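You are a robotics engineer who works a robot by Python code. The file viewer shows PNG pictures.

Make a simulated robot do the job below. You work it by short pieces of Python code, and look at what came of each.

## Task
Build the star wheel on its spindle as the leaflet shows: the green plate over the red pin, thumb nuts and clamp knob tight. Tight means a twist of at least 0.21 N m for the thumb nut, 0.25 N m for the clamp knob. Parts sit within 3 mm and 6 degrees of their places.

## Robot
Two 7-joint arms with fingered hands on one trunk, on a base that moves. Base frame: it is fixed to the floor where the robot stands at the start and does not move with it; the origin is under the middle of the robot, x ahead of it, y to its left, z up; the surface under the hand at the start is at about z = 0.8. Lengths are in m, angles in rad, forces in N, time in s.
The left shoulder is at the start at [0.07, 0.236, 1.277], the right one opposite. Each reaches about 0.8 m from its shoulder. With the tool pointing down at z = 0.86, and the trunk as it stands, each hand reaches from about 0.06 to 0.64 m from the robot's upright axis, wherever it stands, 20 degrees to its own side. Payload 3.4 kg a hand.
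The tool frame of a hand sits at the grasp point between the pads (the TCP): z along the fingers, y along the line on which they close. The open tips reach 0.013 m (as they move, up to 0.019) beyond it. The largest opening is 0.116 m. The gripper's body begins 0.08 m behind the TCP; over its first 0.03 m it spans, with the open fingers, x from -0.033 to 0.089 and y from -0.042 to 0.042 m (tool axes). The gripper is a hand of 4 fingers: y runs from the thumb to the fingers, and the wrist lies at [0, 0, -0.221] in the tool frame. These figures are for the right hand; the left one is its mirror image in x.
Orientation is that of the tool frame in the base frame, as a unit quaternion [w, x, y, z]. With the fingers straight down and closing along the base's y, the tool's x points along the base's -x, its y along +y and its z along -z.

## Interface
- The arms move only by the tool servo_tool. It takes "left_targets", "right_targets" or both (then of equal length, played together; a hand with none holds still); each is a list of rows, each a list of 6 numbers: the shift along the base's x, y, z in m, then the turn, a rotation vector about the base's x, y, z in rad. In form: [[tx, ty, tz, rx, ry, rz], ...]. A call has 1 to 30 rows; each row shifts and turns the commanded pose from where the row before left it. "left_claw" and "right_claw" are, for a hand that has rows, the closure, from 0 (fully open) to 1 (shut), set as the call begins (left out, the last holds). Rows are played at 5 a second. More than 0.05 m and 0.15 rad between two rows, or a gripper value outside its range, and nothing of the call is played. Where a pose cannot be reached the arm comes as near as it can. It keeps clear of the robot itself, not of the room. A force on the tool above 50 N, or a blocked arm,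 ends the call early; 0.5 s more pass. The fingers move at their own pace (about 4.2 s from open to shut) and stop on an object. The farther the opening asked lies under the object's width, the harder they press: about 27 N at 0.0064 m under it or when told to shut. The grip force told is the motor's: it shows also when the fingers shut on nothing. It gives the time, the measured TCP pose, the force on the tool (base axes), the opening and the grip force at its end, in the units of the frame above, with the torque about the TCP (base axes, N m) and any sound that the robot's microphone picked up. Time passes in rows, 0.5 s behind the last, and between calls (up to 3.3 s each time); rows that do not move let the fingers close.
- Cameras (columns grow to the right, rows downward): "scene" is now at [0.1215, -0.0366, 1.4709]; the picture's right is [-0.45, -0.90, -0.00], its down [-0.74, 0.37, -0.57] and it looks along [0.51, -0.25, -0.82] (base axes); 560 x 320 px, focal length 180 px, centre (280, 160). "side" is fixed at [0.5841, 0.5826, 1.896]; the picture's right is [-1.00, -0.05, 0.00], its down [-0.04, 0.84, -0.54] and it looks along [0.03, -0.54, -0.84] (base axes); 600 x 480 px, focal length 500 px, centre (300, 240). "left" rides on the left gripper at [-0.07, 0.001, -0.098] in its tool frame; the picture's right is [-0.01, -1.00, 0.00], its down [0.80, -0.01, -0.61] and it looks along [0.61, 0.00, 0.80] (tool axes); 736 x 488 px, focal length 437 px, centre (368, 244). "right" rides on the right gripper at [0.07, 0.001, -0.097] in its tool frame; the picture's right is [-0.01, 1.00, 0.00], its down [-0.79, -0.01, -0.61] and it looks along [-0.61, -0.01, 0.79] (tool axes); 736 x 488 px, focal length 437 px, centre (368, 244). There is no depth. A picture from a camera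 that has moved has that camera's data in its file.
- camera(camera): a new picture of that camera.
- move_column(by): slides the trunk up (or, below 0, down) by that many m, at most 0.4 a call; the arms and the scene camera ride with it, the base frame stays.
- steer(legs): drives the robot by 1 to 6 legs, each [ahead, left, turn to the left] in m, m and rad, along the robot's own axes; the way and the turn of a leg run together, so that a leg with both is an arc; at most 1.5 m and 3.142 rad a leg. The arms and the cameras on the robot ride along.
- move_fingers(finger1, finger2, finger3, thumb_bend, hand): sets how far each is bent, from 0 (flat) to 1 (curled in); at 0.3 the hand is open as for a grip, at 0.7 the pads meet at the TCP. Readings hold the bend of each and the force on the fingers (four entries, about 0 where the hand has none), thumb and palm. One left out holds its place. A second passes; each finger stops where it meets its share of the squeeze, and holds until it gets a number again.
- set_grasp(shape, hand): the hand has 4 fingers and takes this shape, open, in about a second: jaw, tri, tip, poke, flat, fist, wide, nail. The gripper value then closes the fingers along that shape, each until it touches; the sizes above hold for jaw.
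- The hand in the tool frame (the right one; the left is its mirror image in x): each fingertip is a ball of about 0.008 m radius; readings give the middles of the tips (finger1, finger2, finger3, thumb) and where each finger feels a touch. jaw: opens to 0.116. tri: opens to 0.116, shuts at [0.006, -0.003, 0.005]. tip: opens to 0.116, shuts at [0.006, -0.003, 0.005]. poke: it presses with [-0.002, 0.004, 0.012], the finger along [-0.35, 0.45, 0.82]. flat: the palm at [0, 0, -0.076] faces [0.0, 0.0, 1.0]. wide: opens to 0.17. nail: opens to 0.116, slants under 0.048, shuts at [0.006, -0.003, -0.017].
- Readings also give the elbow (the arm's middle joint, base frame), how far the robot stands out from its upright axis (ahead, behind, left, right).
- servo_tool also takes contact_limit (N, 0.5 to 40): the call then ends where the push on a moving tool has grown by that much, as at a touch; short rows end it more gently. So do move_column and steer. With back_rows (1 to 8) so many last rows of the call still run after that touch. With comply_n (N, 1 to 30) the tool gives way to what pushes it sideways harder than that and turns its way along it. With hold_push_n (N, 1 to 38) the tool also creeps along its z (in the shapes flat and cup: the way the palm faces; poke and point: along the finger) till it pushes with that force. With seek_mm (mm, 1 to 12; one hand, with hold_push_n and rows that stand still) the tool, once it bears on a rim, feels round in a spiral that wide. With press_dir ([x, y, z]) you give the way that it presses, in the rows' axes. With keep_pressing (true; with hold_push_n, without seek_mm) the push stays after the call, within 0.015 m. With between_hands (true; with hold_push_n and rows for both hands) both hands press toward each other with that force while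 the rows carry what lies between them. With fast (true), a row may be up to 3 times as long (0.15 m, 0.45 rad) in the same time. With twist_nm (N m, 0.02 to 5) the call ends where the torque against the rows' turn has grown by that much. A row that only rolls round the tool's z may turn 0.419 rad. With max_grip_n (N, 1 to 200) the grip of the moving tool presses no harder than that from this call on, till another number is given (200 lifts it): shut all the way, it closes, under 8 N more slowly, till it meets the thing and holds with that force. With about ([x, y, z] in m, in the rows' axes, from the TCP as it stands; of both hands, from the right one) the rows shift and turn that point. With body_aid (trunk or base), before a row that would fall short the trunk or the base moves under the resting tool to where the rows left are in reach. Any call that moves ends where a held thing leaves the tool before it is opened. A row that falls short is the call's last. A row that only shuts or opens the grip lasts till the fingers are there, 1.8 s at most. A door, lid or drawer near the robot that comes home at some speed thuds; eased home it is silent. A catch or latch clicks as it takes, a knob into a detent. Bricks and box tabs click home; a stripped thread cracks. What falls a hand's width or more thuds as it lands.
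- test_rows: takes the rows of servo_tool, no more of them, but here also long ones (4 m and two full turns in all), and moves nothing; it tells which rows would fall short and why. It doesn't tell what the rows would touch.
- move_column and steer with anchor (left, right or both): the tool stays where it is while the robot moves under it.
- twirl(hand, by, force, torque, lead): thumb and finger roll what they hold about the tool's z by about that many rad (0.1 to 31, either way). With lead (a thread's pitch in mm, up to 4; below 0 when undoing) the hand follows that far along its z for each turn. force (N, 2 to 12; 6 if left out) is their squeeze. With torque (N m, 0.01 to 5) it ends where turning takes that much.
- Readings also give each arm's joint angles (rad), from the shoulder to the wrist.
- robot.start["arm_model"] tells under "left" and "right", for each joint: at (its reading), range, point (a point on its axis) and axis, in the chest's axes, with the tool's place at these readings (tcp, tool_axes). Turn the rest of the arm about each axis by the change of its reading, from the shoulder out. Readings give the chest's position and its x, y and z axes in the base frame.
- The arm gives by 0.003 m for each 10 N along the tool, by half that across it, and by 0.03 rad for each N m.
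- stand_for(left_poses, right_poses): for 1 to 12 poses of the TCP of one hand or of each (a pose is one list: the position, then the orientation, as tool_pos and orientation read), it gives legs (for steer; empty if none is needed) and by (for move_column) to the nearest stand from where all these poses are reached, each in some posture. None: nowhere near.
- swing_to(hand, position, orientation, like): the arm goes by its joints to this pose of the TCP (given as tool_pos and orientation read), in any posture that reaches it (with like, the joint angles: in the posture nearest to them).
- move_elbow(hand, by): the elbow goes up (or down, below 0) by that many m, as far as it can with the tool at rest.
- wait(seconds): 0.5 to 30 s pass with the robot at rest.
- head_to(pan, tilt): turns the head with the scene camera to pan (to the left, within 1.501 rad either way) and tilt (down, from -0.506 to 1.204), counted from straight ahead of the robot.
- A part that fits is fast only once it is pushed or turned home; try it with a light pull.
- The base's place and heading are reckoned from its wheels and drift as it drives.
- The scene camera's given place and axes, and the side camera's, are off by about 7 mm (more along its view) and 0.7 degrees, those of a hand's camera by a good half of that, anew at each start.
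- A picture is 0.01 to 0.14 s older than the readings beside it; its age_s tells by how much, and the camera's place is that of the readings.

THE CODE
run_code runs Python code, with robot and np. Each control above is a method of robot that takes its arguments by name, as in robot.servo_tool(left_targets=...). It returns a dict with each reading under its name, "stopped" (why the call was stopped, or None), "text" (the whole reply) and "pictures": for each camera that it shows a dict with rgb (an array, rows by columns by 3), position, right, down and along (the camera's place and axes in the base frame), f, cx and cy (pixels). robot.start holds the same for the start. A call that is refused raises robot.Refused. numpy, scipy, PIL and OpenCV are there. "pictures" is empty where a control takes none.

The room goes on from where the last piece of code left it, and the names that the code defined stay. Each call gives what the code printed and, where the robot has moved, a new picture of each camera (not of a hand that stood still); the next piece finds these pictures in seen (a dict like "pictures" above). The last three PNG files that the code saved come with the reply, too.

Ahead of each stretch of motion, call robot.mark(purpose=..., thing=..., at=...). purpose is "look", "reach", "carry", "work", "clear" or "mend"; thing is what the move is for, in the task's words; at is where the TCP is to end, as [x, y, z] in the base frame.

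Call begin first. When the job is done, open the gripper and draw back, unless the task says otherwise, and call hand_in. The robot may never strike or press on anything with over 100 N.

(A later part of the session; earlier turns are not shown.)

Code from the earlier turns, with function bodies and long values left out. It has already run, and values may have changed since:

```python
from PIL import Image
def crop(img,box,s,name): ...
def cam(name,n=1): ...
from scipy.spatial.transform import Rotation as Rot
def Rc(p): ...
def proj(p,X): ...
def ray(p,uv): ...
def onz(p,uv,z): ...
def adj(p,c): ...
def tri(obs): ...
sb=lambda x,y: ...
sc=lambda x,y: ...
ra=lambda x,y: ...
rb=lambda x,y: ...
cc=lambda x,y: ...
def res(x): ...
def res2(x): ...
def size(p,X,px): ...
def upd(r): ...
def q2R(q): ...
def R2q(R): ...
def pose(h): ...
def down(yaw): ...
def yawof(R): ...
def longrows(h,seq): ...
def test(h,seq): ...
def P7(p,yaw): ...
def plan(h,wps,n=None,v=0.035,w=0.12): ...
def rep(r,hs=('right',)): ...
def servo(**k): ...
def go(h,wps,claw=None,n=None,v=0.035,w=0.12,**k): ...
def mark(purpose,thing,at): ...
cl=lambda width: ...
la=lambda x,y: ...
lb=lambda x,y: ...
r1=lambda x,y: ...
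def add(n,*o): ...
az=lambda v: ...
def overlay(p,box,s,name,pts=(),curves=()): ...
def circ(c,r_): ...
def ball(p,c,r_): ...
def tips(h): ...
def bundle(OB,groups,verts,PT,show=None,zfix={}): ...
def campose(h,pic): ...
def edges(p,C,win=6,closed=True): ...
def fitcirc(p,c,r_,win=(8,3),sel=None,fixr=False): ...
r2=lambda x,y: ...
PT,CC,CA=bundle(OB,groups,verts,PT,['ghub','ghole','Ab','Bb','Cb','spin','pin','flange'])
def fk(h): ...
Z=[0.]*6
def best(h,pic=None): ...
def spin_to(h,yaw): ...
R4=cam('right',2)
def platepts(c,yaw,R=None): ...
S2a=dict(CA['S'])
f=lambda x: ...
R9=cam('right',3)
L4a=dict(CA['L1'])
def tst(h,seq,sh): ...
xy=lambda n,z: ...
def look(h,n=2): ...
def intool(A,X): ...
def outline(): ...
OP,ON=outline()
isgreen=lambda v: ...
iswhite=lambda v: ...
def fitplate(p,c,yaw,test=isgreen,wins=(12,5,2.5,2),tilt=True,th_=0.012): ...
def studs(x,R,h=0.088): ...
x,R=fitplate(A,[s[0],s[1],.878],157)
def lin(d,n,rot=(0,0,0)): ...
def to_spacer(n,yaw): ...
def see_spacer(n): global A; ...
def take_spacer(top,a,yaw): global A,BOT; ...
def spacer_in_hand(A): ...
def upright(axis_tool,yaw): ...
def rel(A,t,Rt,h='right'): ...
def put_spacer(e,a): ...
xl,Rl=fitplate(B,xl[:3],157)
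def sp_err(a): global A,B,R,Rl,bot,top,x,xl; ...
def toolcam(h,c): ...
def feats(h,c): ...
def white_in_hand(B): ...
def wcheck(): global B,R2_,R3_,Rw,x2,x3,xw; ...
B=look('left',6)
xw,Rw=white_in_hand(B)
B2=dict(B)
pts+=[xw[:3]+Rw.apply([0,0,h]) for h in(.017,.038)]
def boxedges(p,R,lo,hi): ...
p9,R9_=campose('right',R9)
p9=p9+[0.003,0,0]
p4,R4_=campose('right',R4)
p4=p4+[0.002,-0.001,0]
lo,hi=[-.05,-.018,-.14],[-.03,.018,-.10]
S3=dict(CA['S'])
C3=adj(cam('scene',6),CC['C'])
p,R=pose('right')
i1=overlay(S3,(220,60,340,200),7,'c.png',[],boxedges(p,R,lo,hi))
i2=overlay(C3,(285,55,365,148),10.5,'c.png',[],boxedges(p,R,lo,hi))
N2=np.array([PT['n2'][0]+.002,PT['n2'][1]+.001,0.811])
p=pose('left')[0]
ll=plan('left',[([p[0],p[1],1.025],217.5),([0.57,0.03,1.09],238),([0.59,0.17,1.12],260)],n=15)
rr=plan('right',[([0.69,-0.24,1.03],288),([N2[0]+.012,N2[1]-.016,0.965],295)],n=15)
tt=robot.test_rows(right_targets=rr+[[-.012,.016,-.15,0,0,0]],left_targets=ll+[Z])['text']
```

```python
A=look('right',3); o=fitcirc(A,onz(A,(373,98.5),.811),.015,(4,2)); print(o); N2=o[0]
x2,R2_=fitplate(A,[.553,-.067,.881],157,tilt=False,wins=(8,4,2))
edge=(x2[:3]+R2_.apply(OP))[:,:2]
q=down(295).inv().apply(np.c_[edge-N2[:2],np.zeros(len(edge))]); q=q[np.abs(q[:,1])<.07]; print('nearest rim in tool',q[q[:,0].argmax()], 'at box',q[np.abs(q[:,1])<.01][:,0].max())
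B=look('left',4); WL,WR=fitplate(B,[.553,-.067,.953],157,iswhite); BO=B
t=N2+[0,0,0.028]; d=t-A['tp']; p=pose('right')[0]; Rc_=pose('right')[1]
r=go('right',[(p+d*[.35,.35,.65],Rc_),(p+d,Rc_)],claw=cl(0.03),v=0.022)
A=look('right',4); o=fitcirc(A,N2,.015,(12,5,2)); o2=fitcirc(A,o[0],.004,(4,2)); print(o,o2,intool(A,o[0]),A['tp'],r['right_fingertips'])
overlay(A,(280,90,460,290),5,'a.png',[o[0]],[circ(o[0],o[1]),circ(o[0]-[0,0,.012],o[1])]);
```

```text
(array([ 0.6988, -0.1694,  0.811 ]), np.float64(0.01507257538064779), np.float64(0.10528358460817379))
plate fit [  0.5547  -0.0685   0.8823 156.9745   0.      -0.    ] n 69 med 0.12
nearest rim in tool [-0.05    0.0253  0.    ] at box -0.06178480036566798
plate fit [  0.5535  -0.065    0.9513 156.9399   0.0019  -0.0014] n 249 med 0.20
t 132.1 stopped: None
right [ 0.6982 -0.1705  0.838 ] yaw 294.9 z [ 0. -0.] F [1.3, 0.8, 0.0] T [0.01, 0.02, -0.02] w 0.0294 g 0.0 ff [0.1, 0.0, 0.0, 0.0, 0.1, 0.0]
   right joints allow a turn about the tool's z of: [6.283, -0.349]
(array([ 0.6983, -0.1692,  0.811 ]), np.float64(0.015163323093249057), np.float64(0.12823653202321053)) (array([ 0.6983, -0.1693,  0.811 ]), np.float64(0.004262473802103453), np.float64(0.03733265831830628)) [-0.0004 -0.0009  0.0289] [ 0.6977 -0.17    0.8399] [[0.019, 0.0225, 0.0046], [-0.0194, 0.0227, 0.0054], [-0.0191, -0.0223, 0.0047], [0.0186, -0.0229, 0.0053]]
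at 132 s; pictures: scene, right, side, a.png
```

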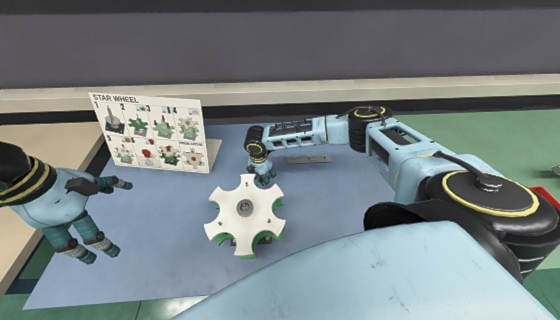

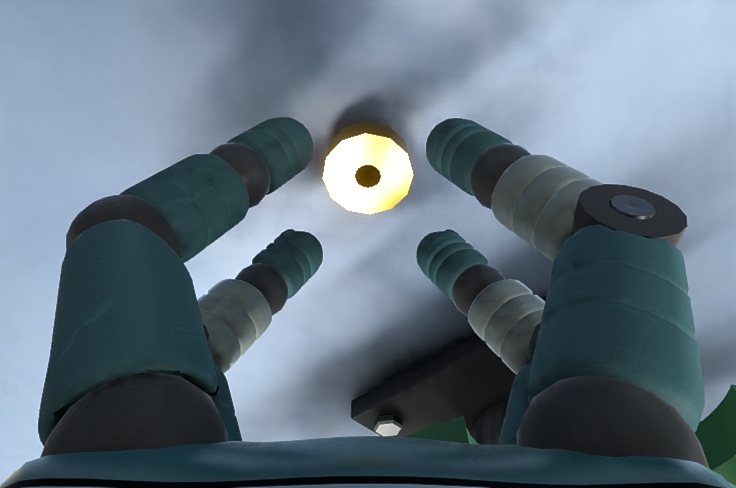

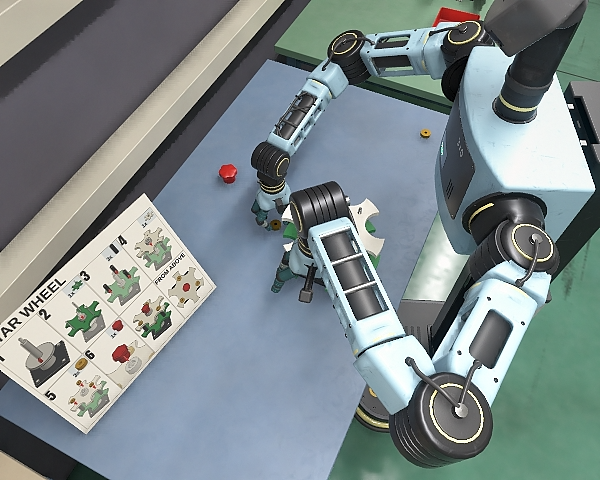

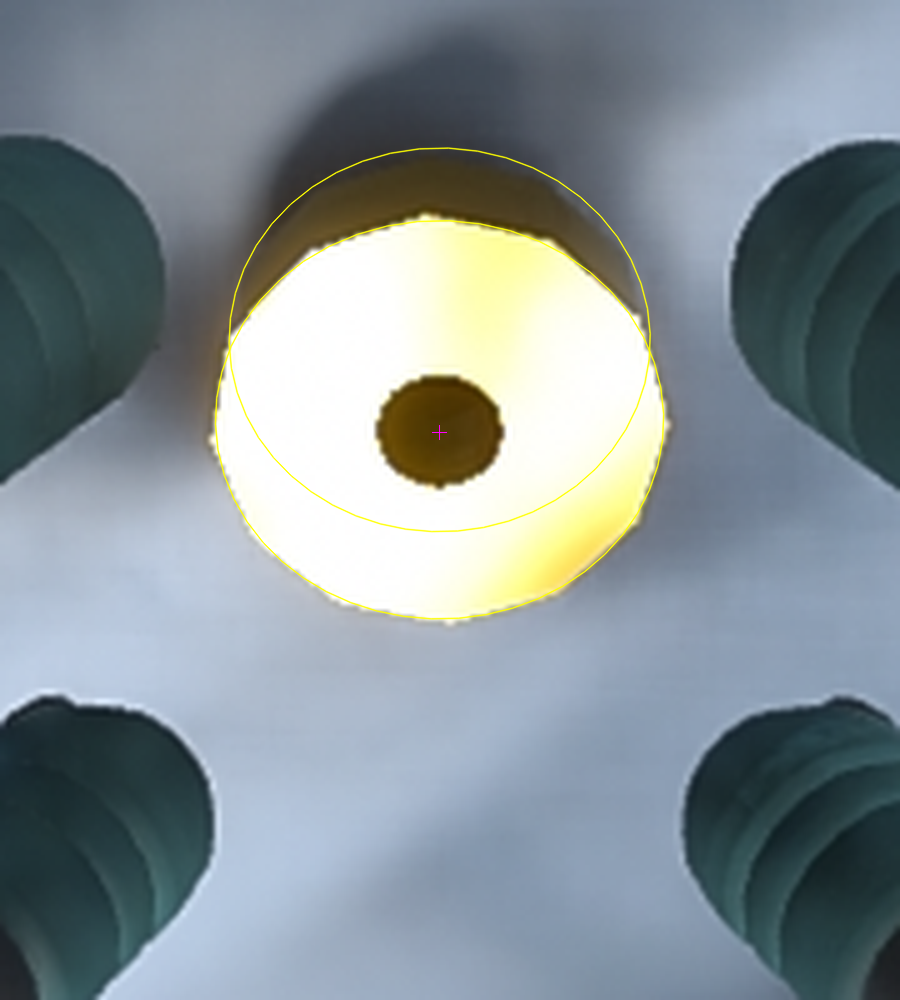

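```python
d=o[0]-A['tp']
r=servo(right_targets=[[d[0],d[1],-0.010,0,0,0],[0,0,-0.011,0,0,0]]+[[0,0,-0.002,0,0,0]]*5,contact_limit=2.5)
def nut_see(A,z=0.001,name='a.png'):
    c=A['tp']+A['tR'].apply([0,0,z]); o=fitcirc(A,c,.0042,(14,6,3)); o=fitcirc(A,o[0],.015,(4,2)); n_=A['position']+(o[0]-A['position'])*.01515/o[1]
    overlay(A,(270,110,470,310),4.5,name,[n_],[circ(n_,.01515),circ(n_-[0,0,.012],.01515)]); print('nut top',n_,'in tool',intool(A,n_)); return n_
A=look('right',3); n_=nut_see(A); q=intool(A,n_)
if np.abs(q[:2]).max()<0.003:
    d=A['tR'].apply([q[0],q[1],0])*.7
    r=servo(right_targets=[[d[0],d[1],0,0,0,0]]+[Z]*4,right_claw=1.0,max_grip_n=10); print(r['right_fingertips'],r['right_bend'])
    A=look('right',3); n_=nut_see(A,name='b.png')
```

```text
t 134.0 stopped: stopped in row 5 (right hand): the force on the tool changed by as much as was asked; the commanded pose now lies on the row's line, as far along as the tool got
right [ 0.7    -0.1698  0.8141] yaw 294.9 z [0.0011 0.0017] F [-0.3, 0.1, -0.1] T [0.02, 0.05, 0.03] w 0.0295 g 0.2 ff [0.0, 0.0, 0.0, 0.0, 0.0, 0.0]
   right joints allow a turn about the tool's z of: [6.283, -0.349] | stopped in row 5 (right hand): the force on the tool changed by as much as was asked; the commanded pose now lies on the row's line, as far along as the tool got
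nut top [ 0.6988 -0.169   0.81  ] in tool [-0.0004  0.0007  0.0048]
t 136.4 stopped: None
right [ 0.6995 -0.1699  0.8136] yaw 294.9 z [0.0011 0.0017] F [-0.2, -0.3, 1.0] T [0.01, 0.01, -0.01] w 0.0019 g 7.2 ff [5.8, 6.4, 5.0, 0.1, 6.9, 0.0]
   left_mean force: [-0.26, 0.11, 0.28] | right_mean force: [-0.12, -0.41, -0.04] | right_touch: [[0.0148, 0.0048, 0.0032], [-0.0138, 0.0031, 0.0024], [-0.0136, -0.0033, 0.0033], [0.016, -0.0014, 0.0032]] | right joints allow a turn about the tool's z of: [6.283, -0.349]
[[0.0185, 0.0081, 0.0032], [-0.019, 0.0071, 0.0032], [-0.019, -0.0073, 0.003], [0.0188, -0.0051, 0.0027]] [0.7, 0.71, 0.71, 0.72]
nut top [ 0.6987 -0.1684  0.8097] in tool [-0.0008 -0.      0.0045]
at 136 s; pictures: scene, right, side, a.png, b.png
```

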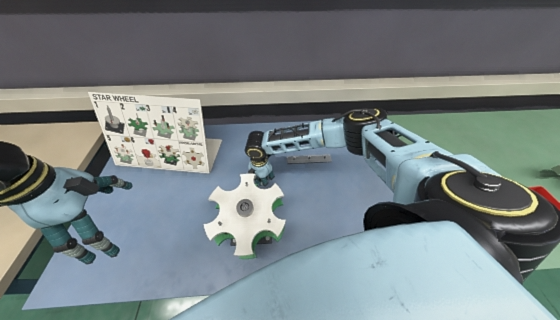

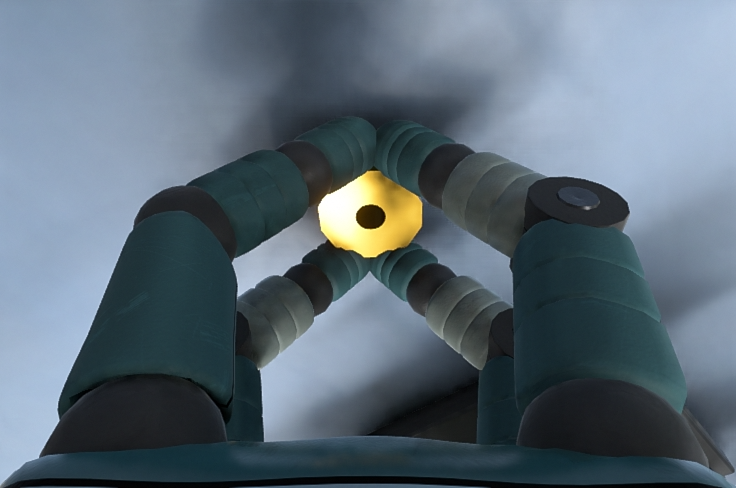

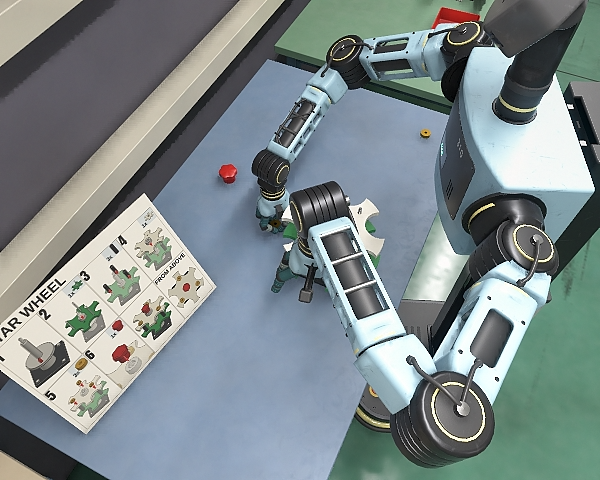

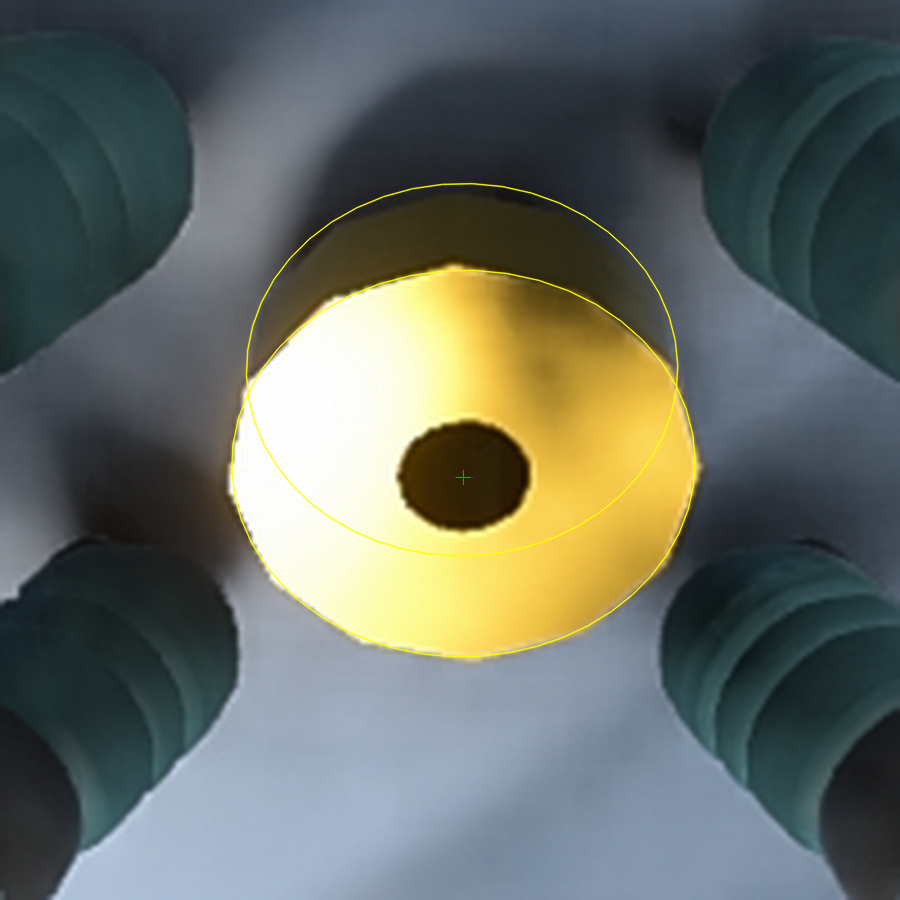

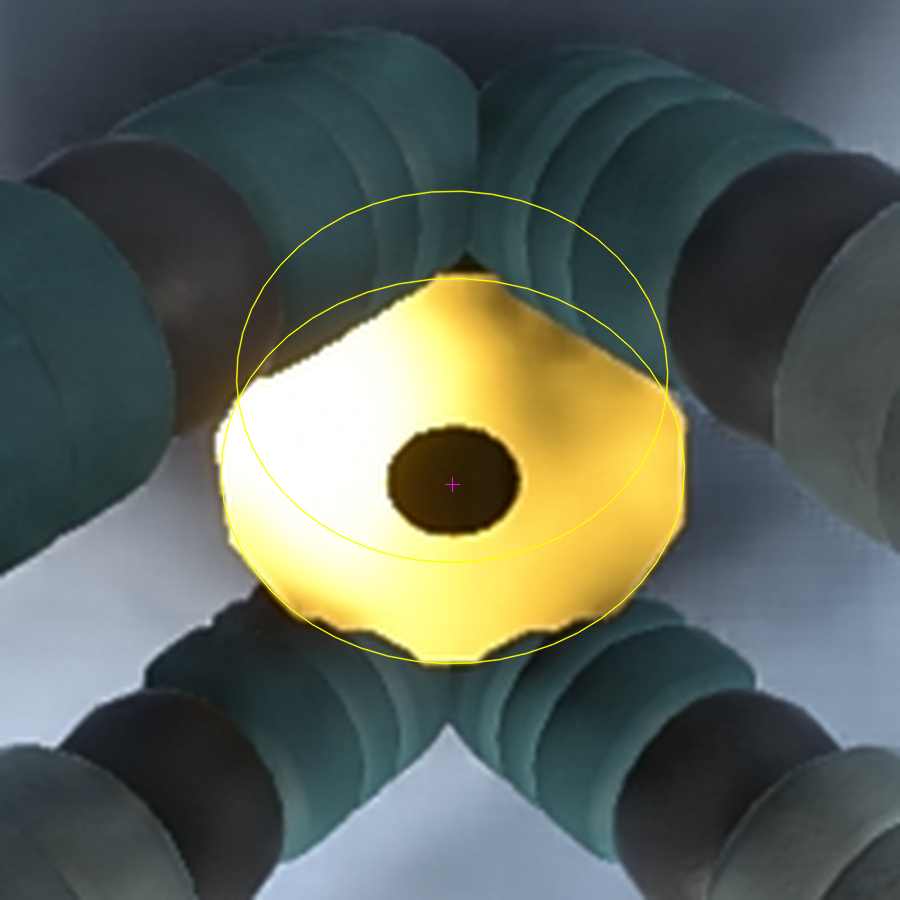

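```python
WX=np.array([0.5535,-0.0675,0.953,157.0,0,0]); WRz=Rot.from_rotvec([0,0,np.radians(157)])
SW=studs(WX,WRz,0.017)
mark('carry','thumb nut',SW[337]+[0,0,.012])
r=servo(right_targets=[[0,0,.004,0,0,0],[0,0,.006,0,0,0]]); print(r['right_fingertips'],r['right_bend'])
A=look('right',3); n_=nut_see(A)
```

```text
t 137.4 stopped: None
right [ 0.6993 -0.169   0.8252] yaw 294.9 z [0.0011 0.0017] F [-0.2, 0.6, -0.8] T [-0.01, 0.01, 0.03] w 0.0019 g 6.8 ff [5.8, 6.4, 5.0, 0.1, 7.1, 0.0]
   right_touch: [[0.0142, 0.0038, 0.0032], [-0.0135, 0.0029, 0.0036], [-0.0138, -0.0043, 0.0028], [0.0168, -0.0021, 0.0033]] | right joints allow a turn about the tool's z of: [6.283, -0.349]
[[0.0185, 0.0081, 0.0032], [-0.019, 0.0071, 0.0032], [-0.019, -0.0073, 0.003], [0.0188, -0.0051, 0.0027]] [0.7, 0.71, 0.71, 0.72]
nut top [ 0.6994 -0.1677  0.8217] in tool [-0.0008 -0.      0.0044]
at 137 s; pictures: scene, right, side, a.png
```

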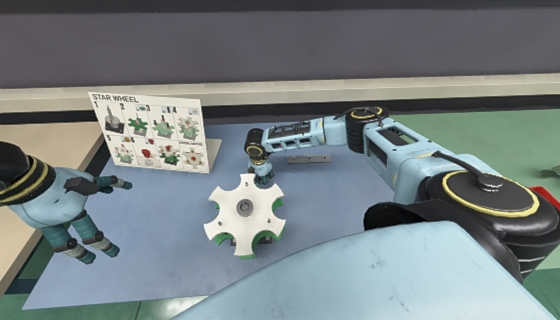

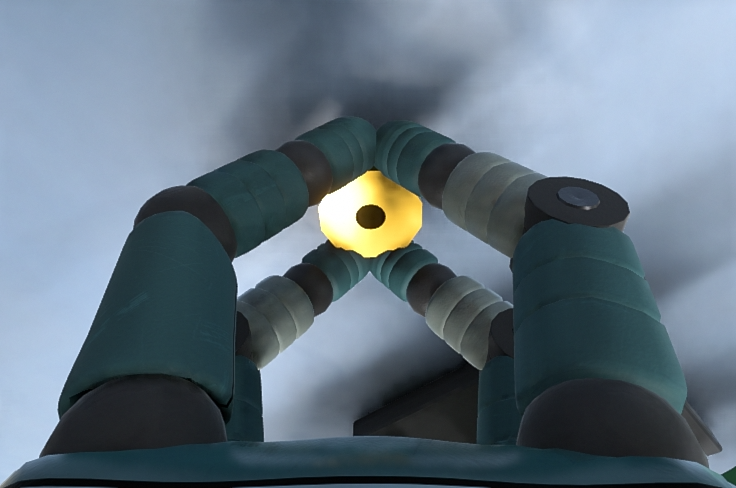

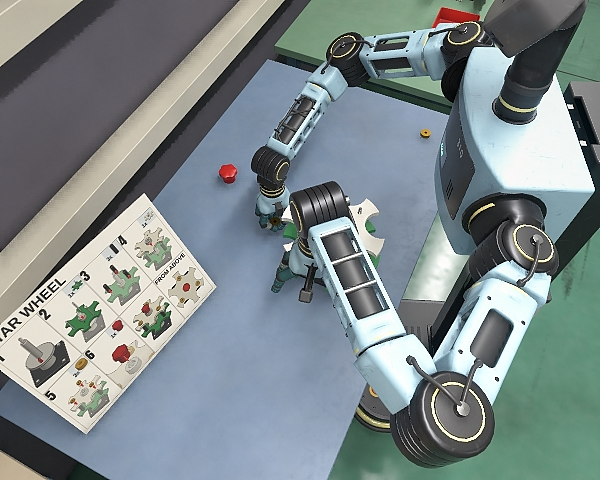

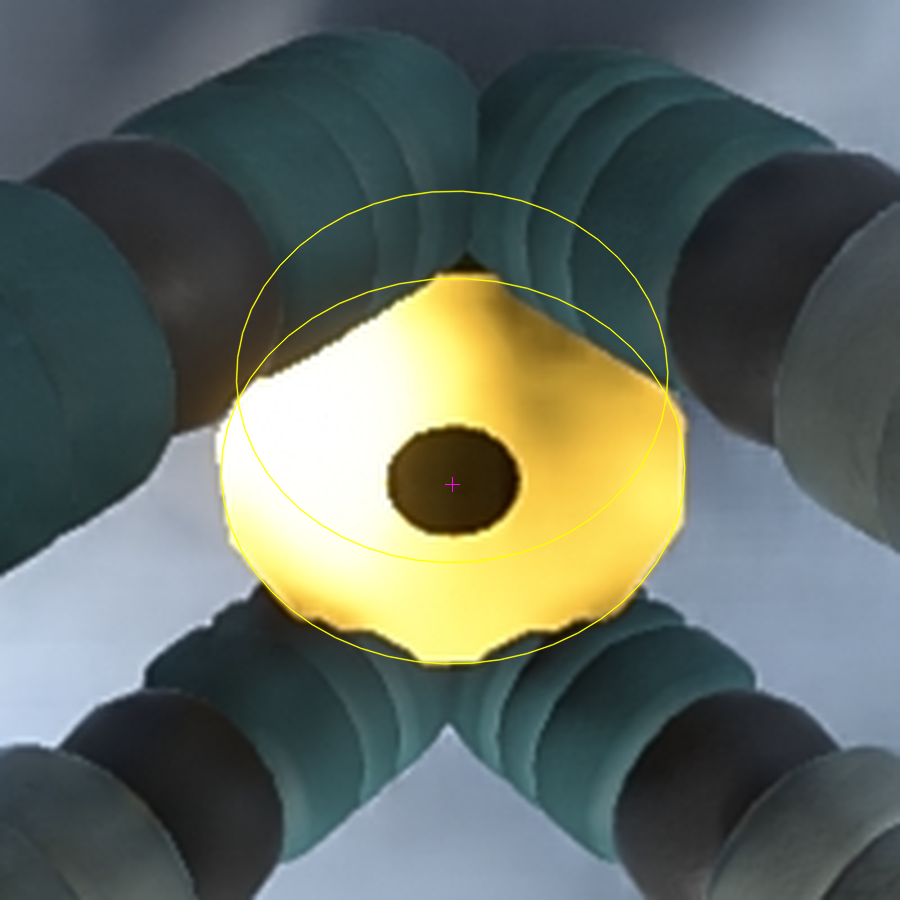

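```python
p,Rc_=pose('right'); Rt=spin_to('right',310); t=SW[337]+[0,0,.024]
r=go('right',[(p+[.004,-.004,.10],Rc_),([p[0]-.012,p[1]+.012,1.0],spin_to('right',300)),(t+[.004,-.004,.012],Rt),(t,Rt)],v=0.025)
def nut_err(a,name='a.png'):
    global A,B,x,R,xl,Rl,nt
    A=look('right',4)
    c=A['tp']+A['tR'].apply([0,0,.0035]); nt=fitcirc(A,c,.0042,(12,5,2))[0]
    x,R=fitplate(A,WX[:3],157,iswhite,tilt=False); st=studs(x,R,.017)[a]; nb=nt-[0,0,.011]; e=st-nb
    overlay(A,(0,0,736,440),2,name,[st,st-[0,0,.017],nt,x[:3]+[0,0,.038]],[x[:3]+R.apply(OP),circ(nt,.01515),circ(x[:3]+[0,0,.02],.024)])
    B=look('left',4); xl,Rl=fitplate(B,WL[:3],157,iswhite); sl=studs(xl,Rl,.017)[a]; u=proj(B,sl)[0].astype(int)
    overlay(B,(u[0]-50,u[1]-35,u[0]+50,u[1]+65),9,'b.png',[sl],[circ(sl-e,.01515),circ(sl-e+[0,0,.011],.01515),circ(sl-e+[0,0,.011],.0042)])
    print('nut in tool',intool(A,nt),'err',e); return e
e=nut_err(337)
```

```text
t 141.6 stopped: None
right [ 0.6239 -0.0979  0.9926] yaw 309.8 z [-0.0018  0.0008] F [0.1, -0.6, -0.4] T [0.01, 0.0, 0.0] w 0.0 g 6.4 ff [6.8, 6.7, 5.7, 0.0, 10.0, 0.0]
   right_touch: [[0.0148, 0.0043, 0.0044], [-0.0127, 0.0024, 0.0029], [-0.0131, -0.003, 0.0031], [0.0159, -0.0016, 0.0033]] | right joints allow a turn about the tool's z of: [5.585, -0.524]
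plate fit [  0.5546  -0.0659   0.9528 156.8281   0.       0.    ] n 135 med 0.40
plate fit [  0.5533  -0.0649   0.9511 156.9455   0.0014  -0.0014] n 247 med 0.22
nut in tool [0.0005 0.0001 0.0035] err [ 0.0011 -0.0018 -0.0084]
at 142 s; pictures: scene, right, side, a.png, b.png
```

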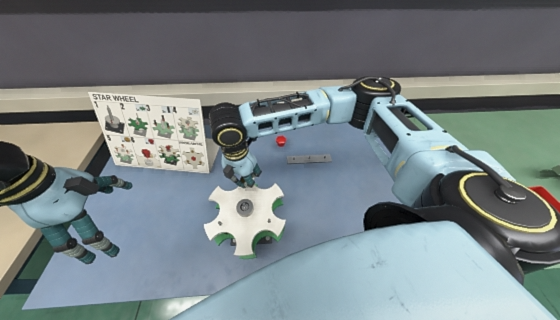

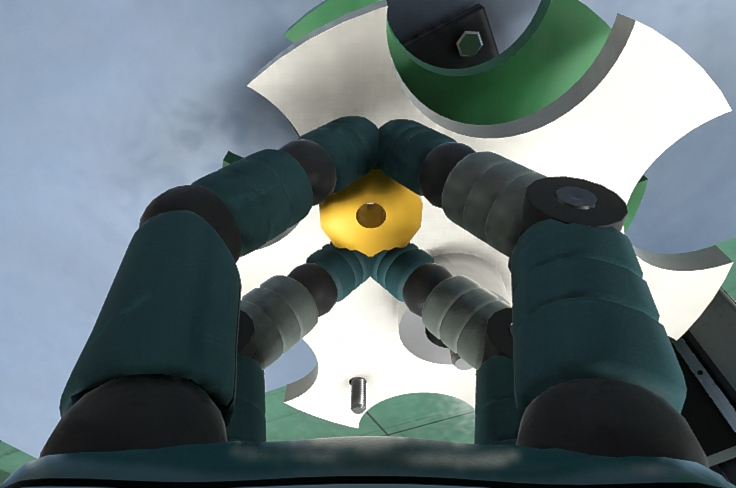

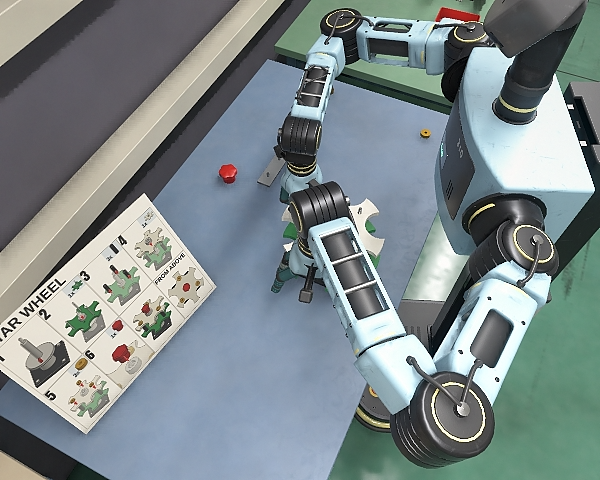

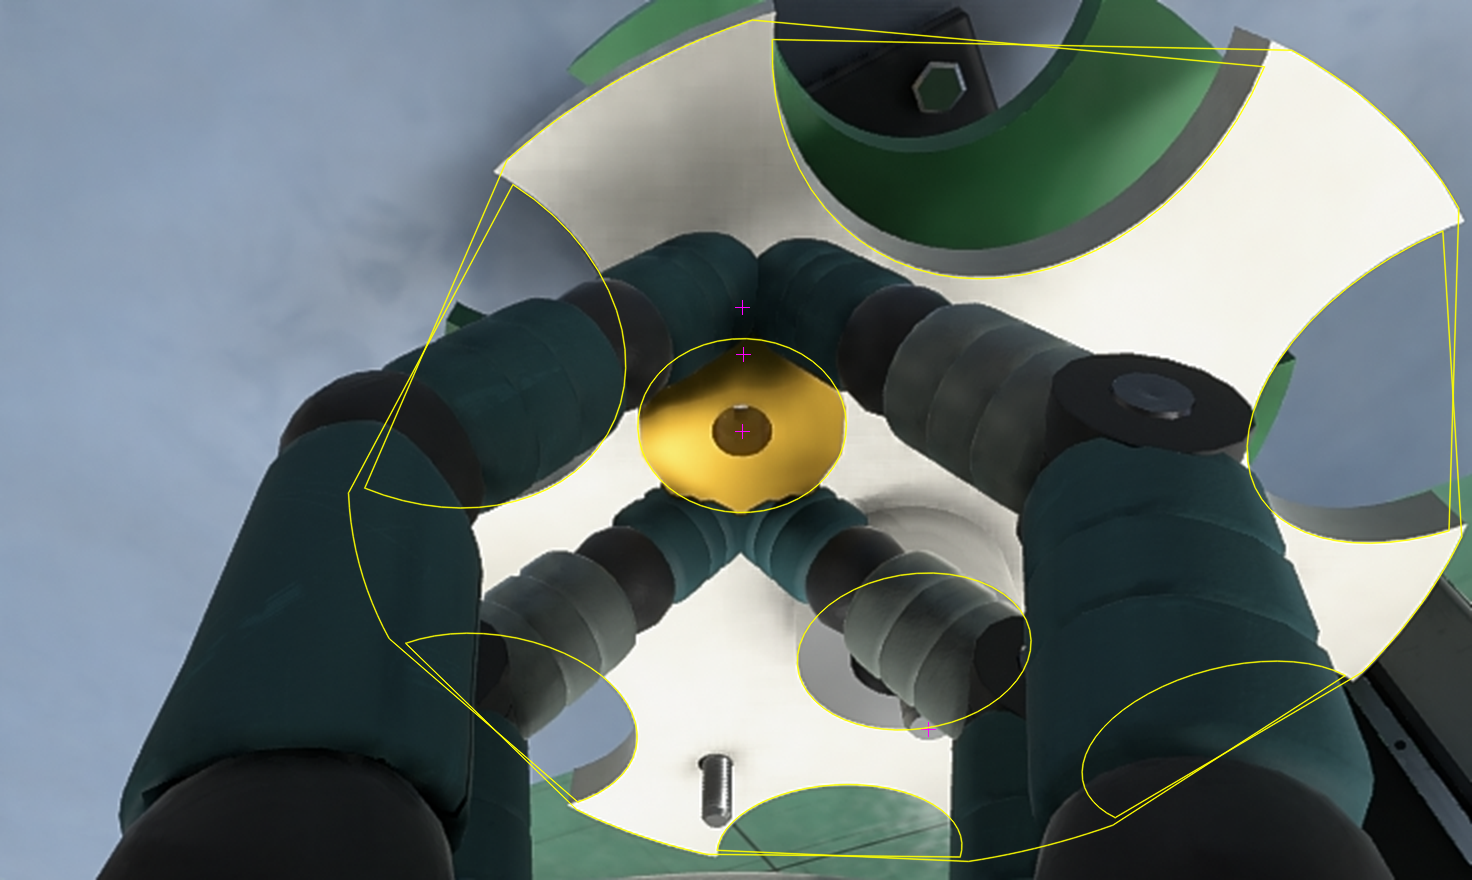

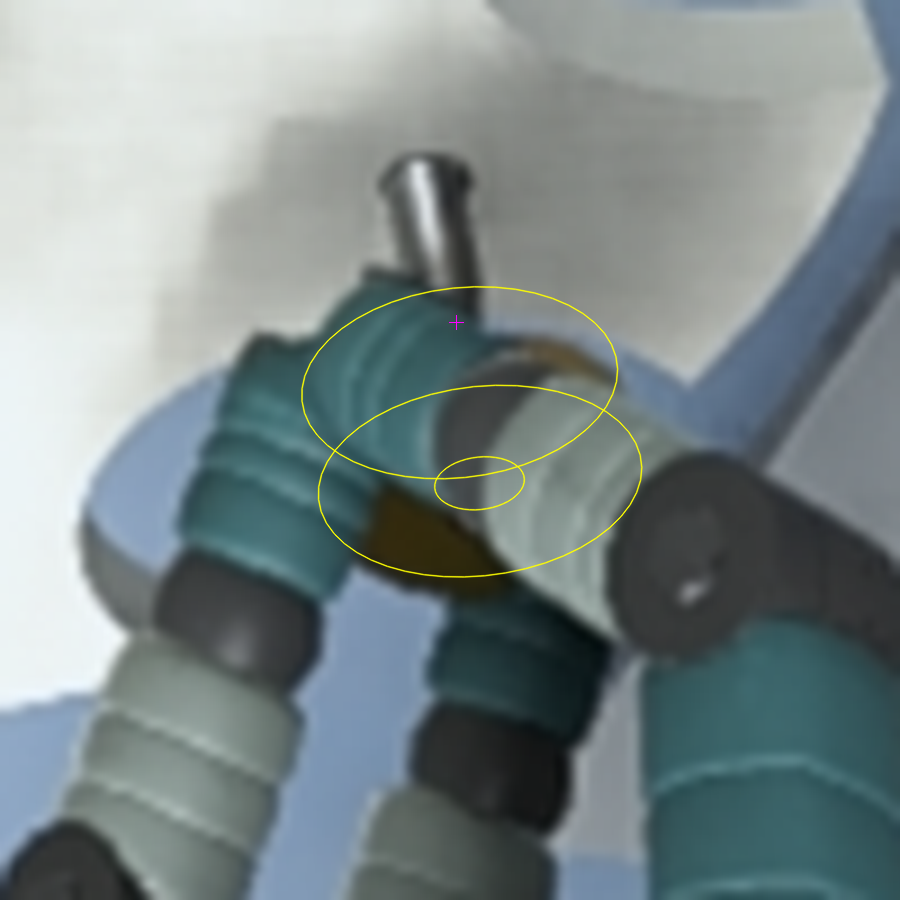

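```python
x,R=fitplate(A,WX[:3],157,iswhite); st=studs(x,R,.017)[337]; print(st-(nt-[0,0,.011]))
A2=dict(A); A2['rgb']=np.clip((A['rgb']/255.)**.6*255,0,255).astype(np.uint8)
overlay(A2,(300,140,440,280),7,'a.png',[nt],[circ(nt,.01515),circ(nt,.0042),circ(nt-[0,0,.011],.0042)])
overlay(A,(270,300,500,440),6,'b.png',list(studs(x,R,.017).values())+[x[:3]+R.apply([0,0,.0385])],[x[:3]+R.apply(OP),circ(x[:3]+R.apply([0,0,.02]),.024)])
u=proj(B,studs(xl,Rl,.017)[337])[0].astype(int)
crop(np.clip((B['rgb']/255.)**.6*255,0,255),(u[0]-50,u[1]-35,u[0]+50,u[1]+65),9,'c.png')
```

```text
plate fit [  0.5546  -0.066    0.9526 156.8057   0.0029   0.004 ] n 136 med 0.23
[ 0.0011 -0.0019 -0.009 ]
at 142 s; pictures: a.png, b.png, c.png
```

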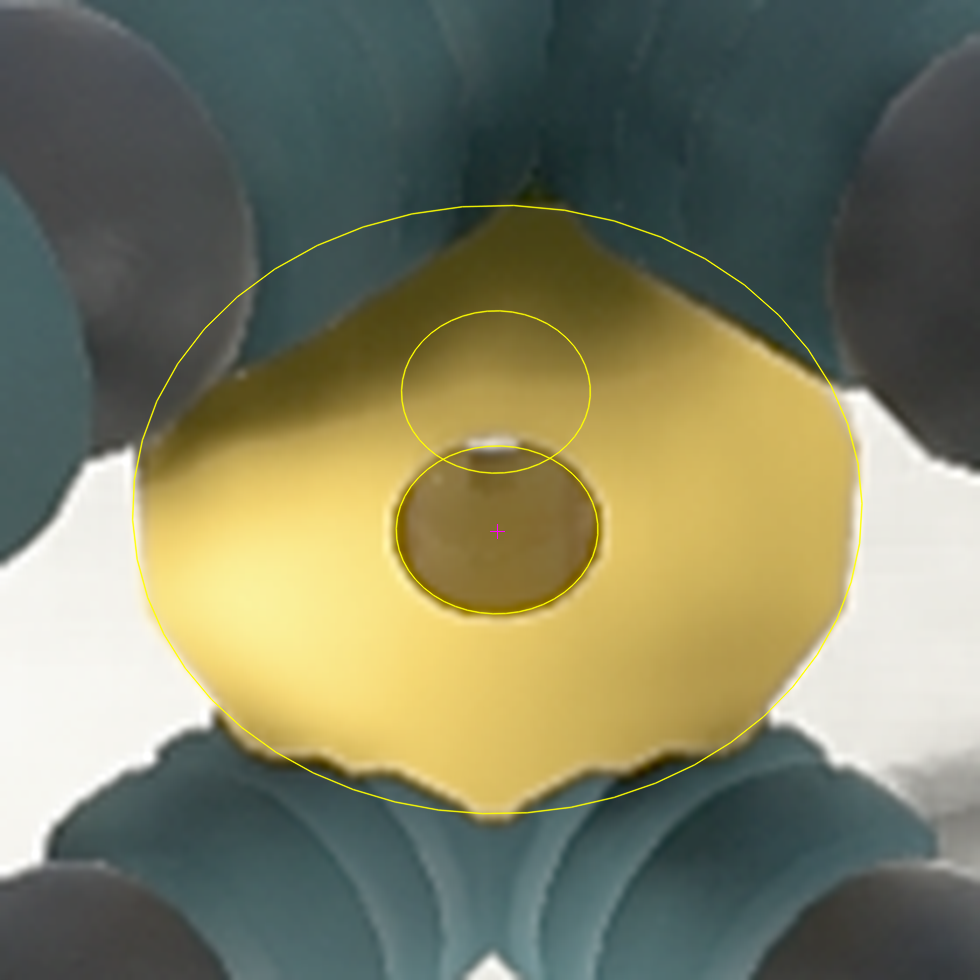

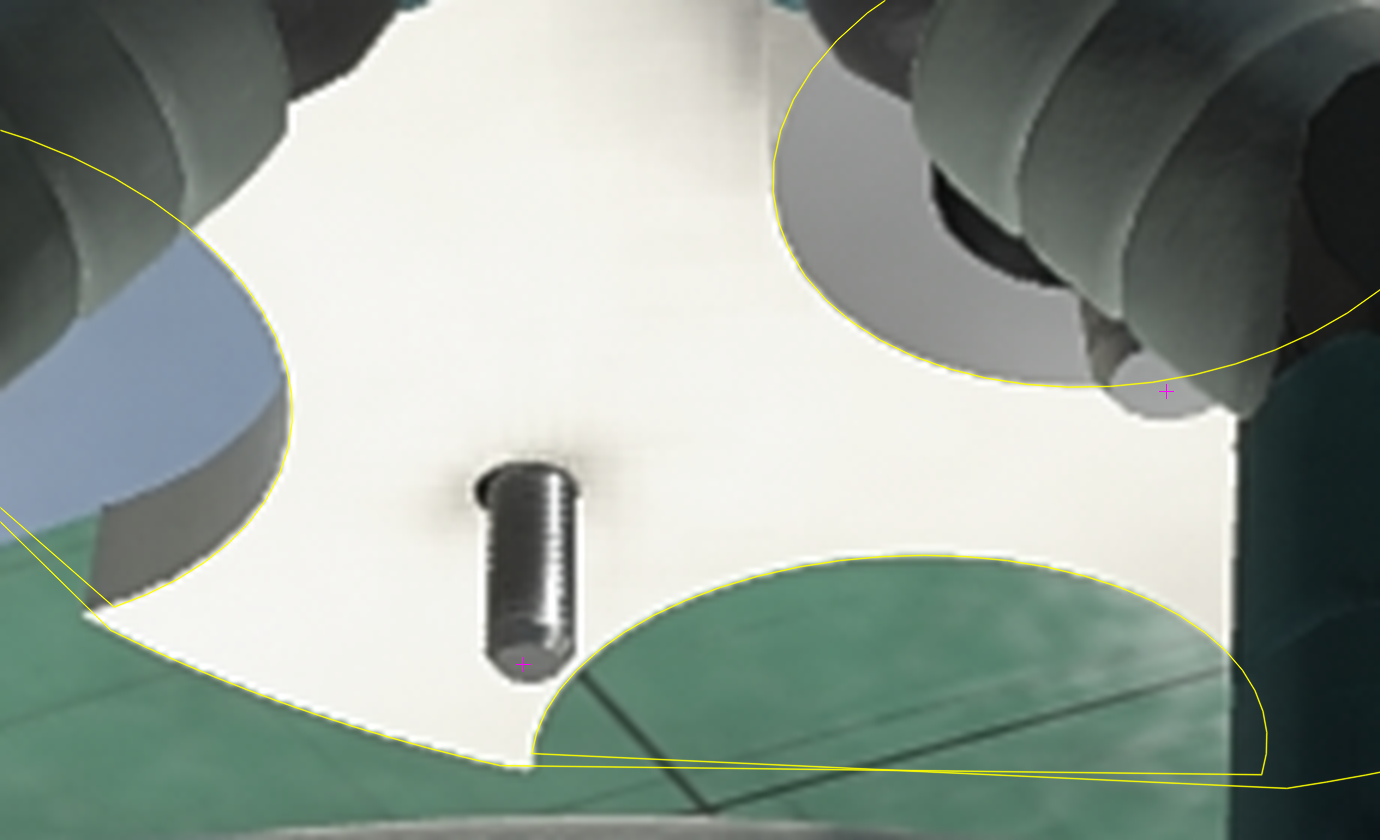

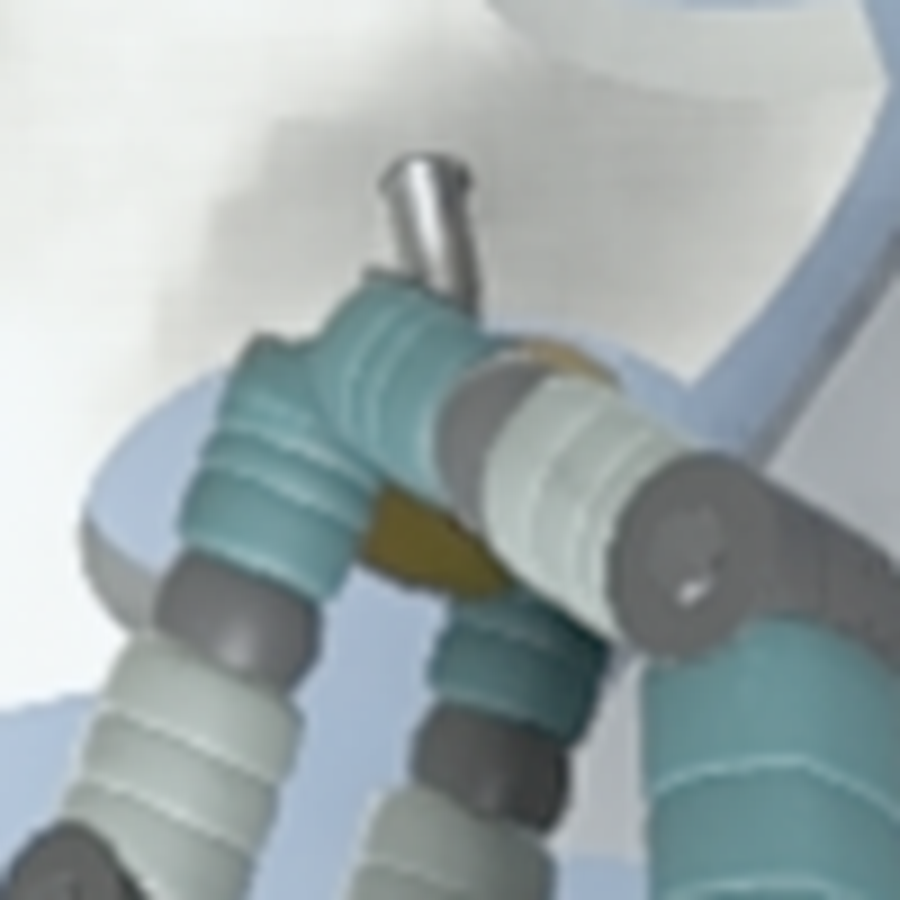

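```python
def nut_err(a,name='a.png'):
    global A,B,x,R,xl,Rl,nt
    A=look('right',4)
    c=A['tp']+A['tR'].apply([0,0,.003]); nt=fitcirc(A,c,.0042,(12,5,2))[0]
    x,R=fitplate(A,WX[:3],157,iswhite); st=studs(x,R,.017)[a]; nb=nt-[0,0,.012]; e=st-nb
    A2=dict(A); A2['rgb']=np.clip((A['rgb']/255.)**.7*255,0,255).astype(np.uint8)
    i1=overlay(A2,(300,140,440,280),5,name,[st,nt],[circ(nt,.015),circ(st,.003)])
    B=look('left',4); xl,Rl=fitplate(B,WL[:3],157,iswhite); sl=studs(xl,Rl,.017)[a]; u=proj(B,sl)[0].astype(int)
    i2=overlay(B,(u[0]-50,u[1]-45,u[0]+50,u[1]+55),7,name,[sl],[circ(sl-e,.015),circ(sl-e+[0,0,.012],.015)])
    Image.fromarray(np.hstack([i1,i2])).save(name)
    print('nut in tool',intool(A,nt),'err',e); return e
r=servo(right_targets=[[0.0009,-0.0015,-0.003,0,0,0],[0,0,-0.003,0,0,0]])
e=nut_err(337)
```

```text
t 142.3 stopped: None
right [ 0.6246 -0.1007  0.9871] yaw 309.8 z [-0.0018  0.0008] F [-0.7, 0.5, -0.5] T [0.01, -0.01, 0.0] w 0.0 g 7.1 ff [7.0, 6.5, 5.7, 0.0, 9.9, 0.0]
   right_touch: [[0.0152, 0.0036, 0.0036], [-0.013, 0.0033, 0.0032], [-0.0129, -0.0029, 0.0041], [0.0161, -0.0013, 0.0045]] | right joints allow a turn about the tool's z of: [5.585, -0.524]
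plate fit [  0.554   -0.0678   0.9526 156.719    0.0032   0.0012] n 137 med 0.26
plate fit [  0.5533  -0.0649   0.9511 156.9483   0.0016  -0.0013] n 241 med 0.21
nut in tool [0.0008 0.0001 0.003 ] err [ 0.0007  0.0013 -0.0039]
at 142 s; pictures: scene, right, side, a.png
```

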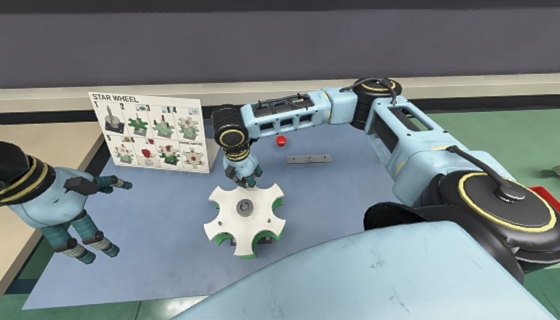

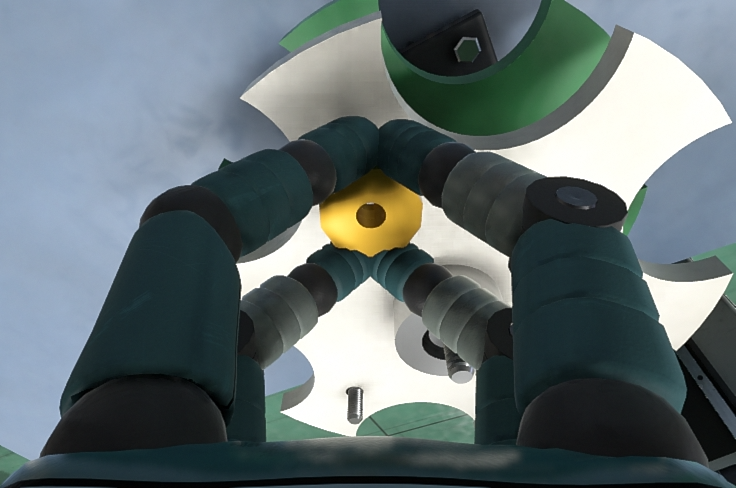

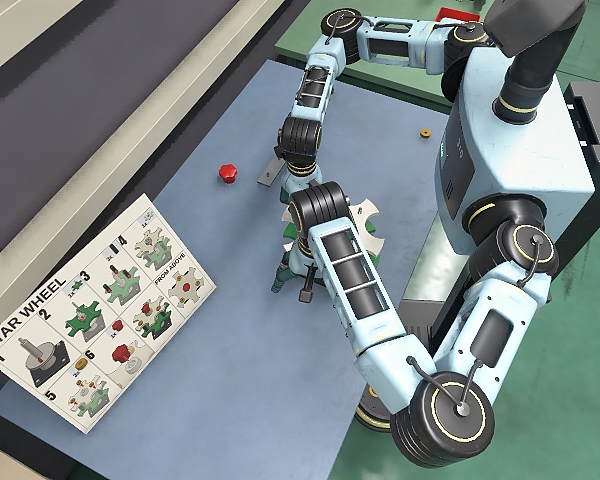

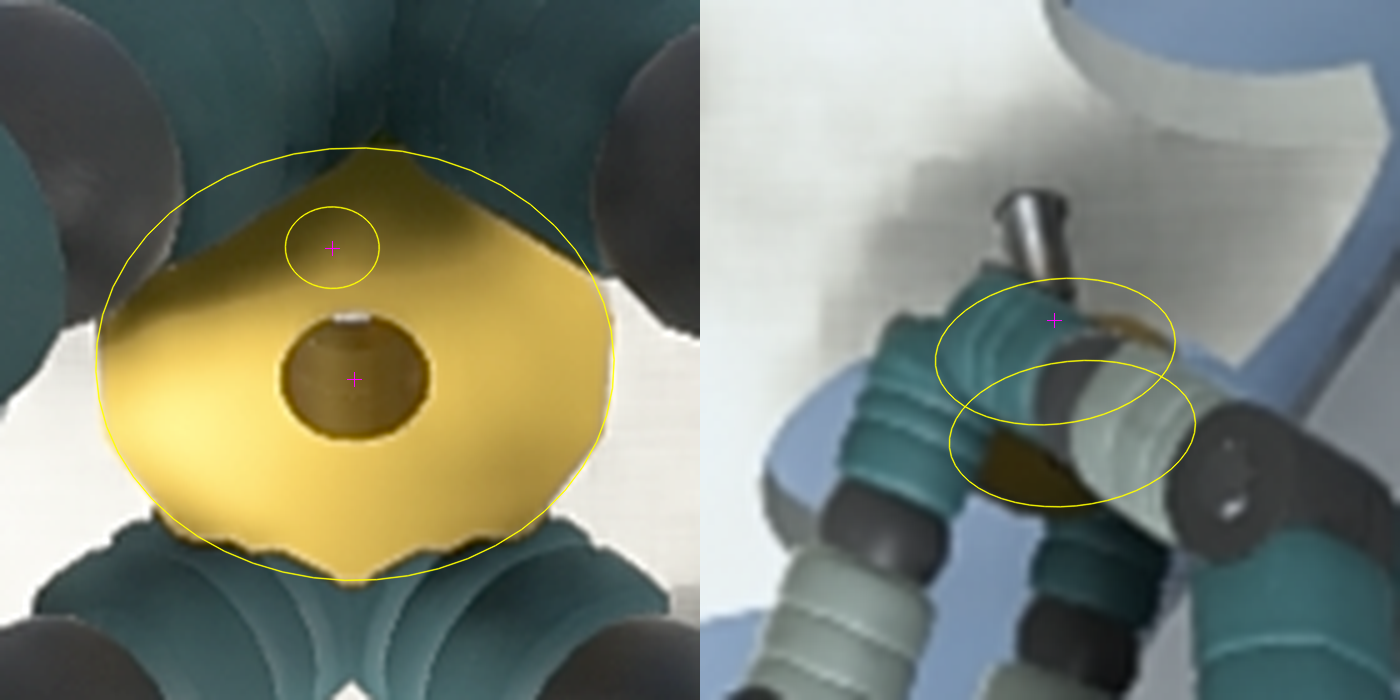

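```python
r=servo(right_targets=[[0.0006,0.0009,-0.001,0,0,0]]+[[0,0,-0.0015,0,0,0]]*10,contact_limit=2.5)
e=nut_err(337)
```

```text
t 144.0 stopped: stopped in row 6 (right hand): the force on the tool changed by as much as was asked; the commanded pose now lies on the row's line, as far along as the tool got
right [ 0.6259 -0.1004  0.9848] yaw 309.8 z [-0.0018  0.0008] F [0.7, 0.4, 0.1] T [0.0, -0.01, -0.01] w 0.0 g 8.6 ff [8.0, 7.0, 6.5, 0.0, 11.1, 0.0]
   right_touch: [[0.0163, 0.0036, 0.0038], [-0.0133, 0.0034, 0.0034], [-0.0123, -0.0024, 0.0034], [0.0161, -0.0004, 0.0039]] | right joints allow a turn about the tool's z of: [5.585, -0.524] | stopped in row 6 (right hand): the force on the tool changed by as much as was asked; the commanded pose now lies on the row's line, as far along as the tool got
plate fit [  0.556   -0.0675   0.9534 156.7571   0.0054   0.0038] n 136 med 0.25
plate fit [  0.5533  -0.0648   0.9512 156.916    0.0015  -0.0008] n 238 med 0.19
nut in tool [ 0.0008 -0.      0.003 ] err [0.0001 0.0017 0.0004]
at 144 s; pictures: scene, right, side, a.png
```

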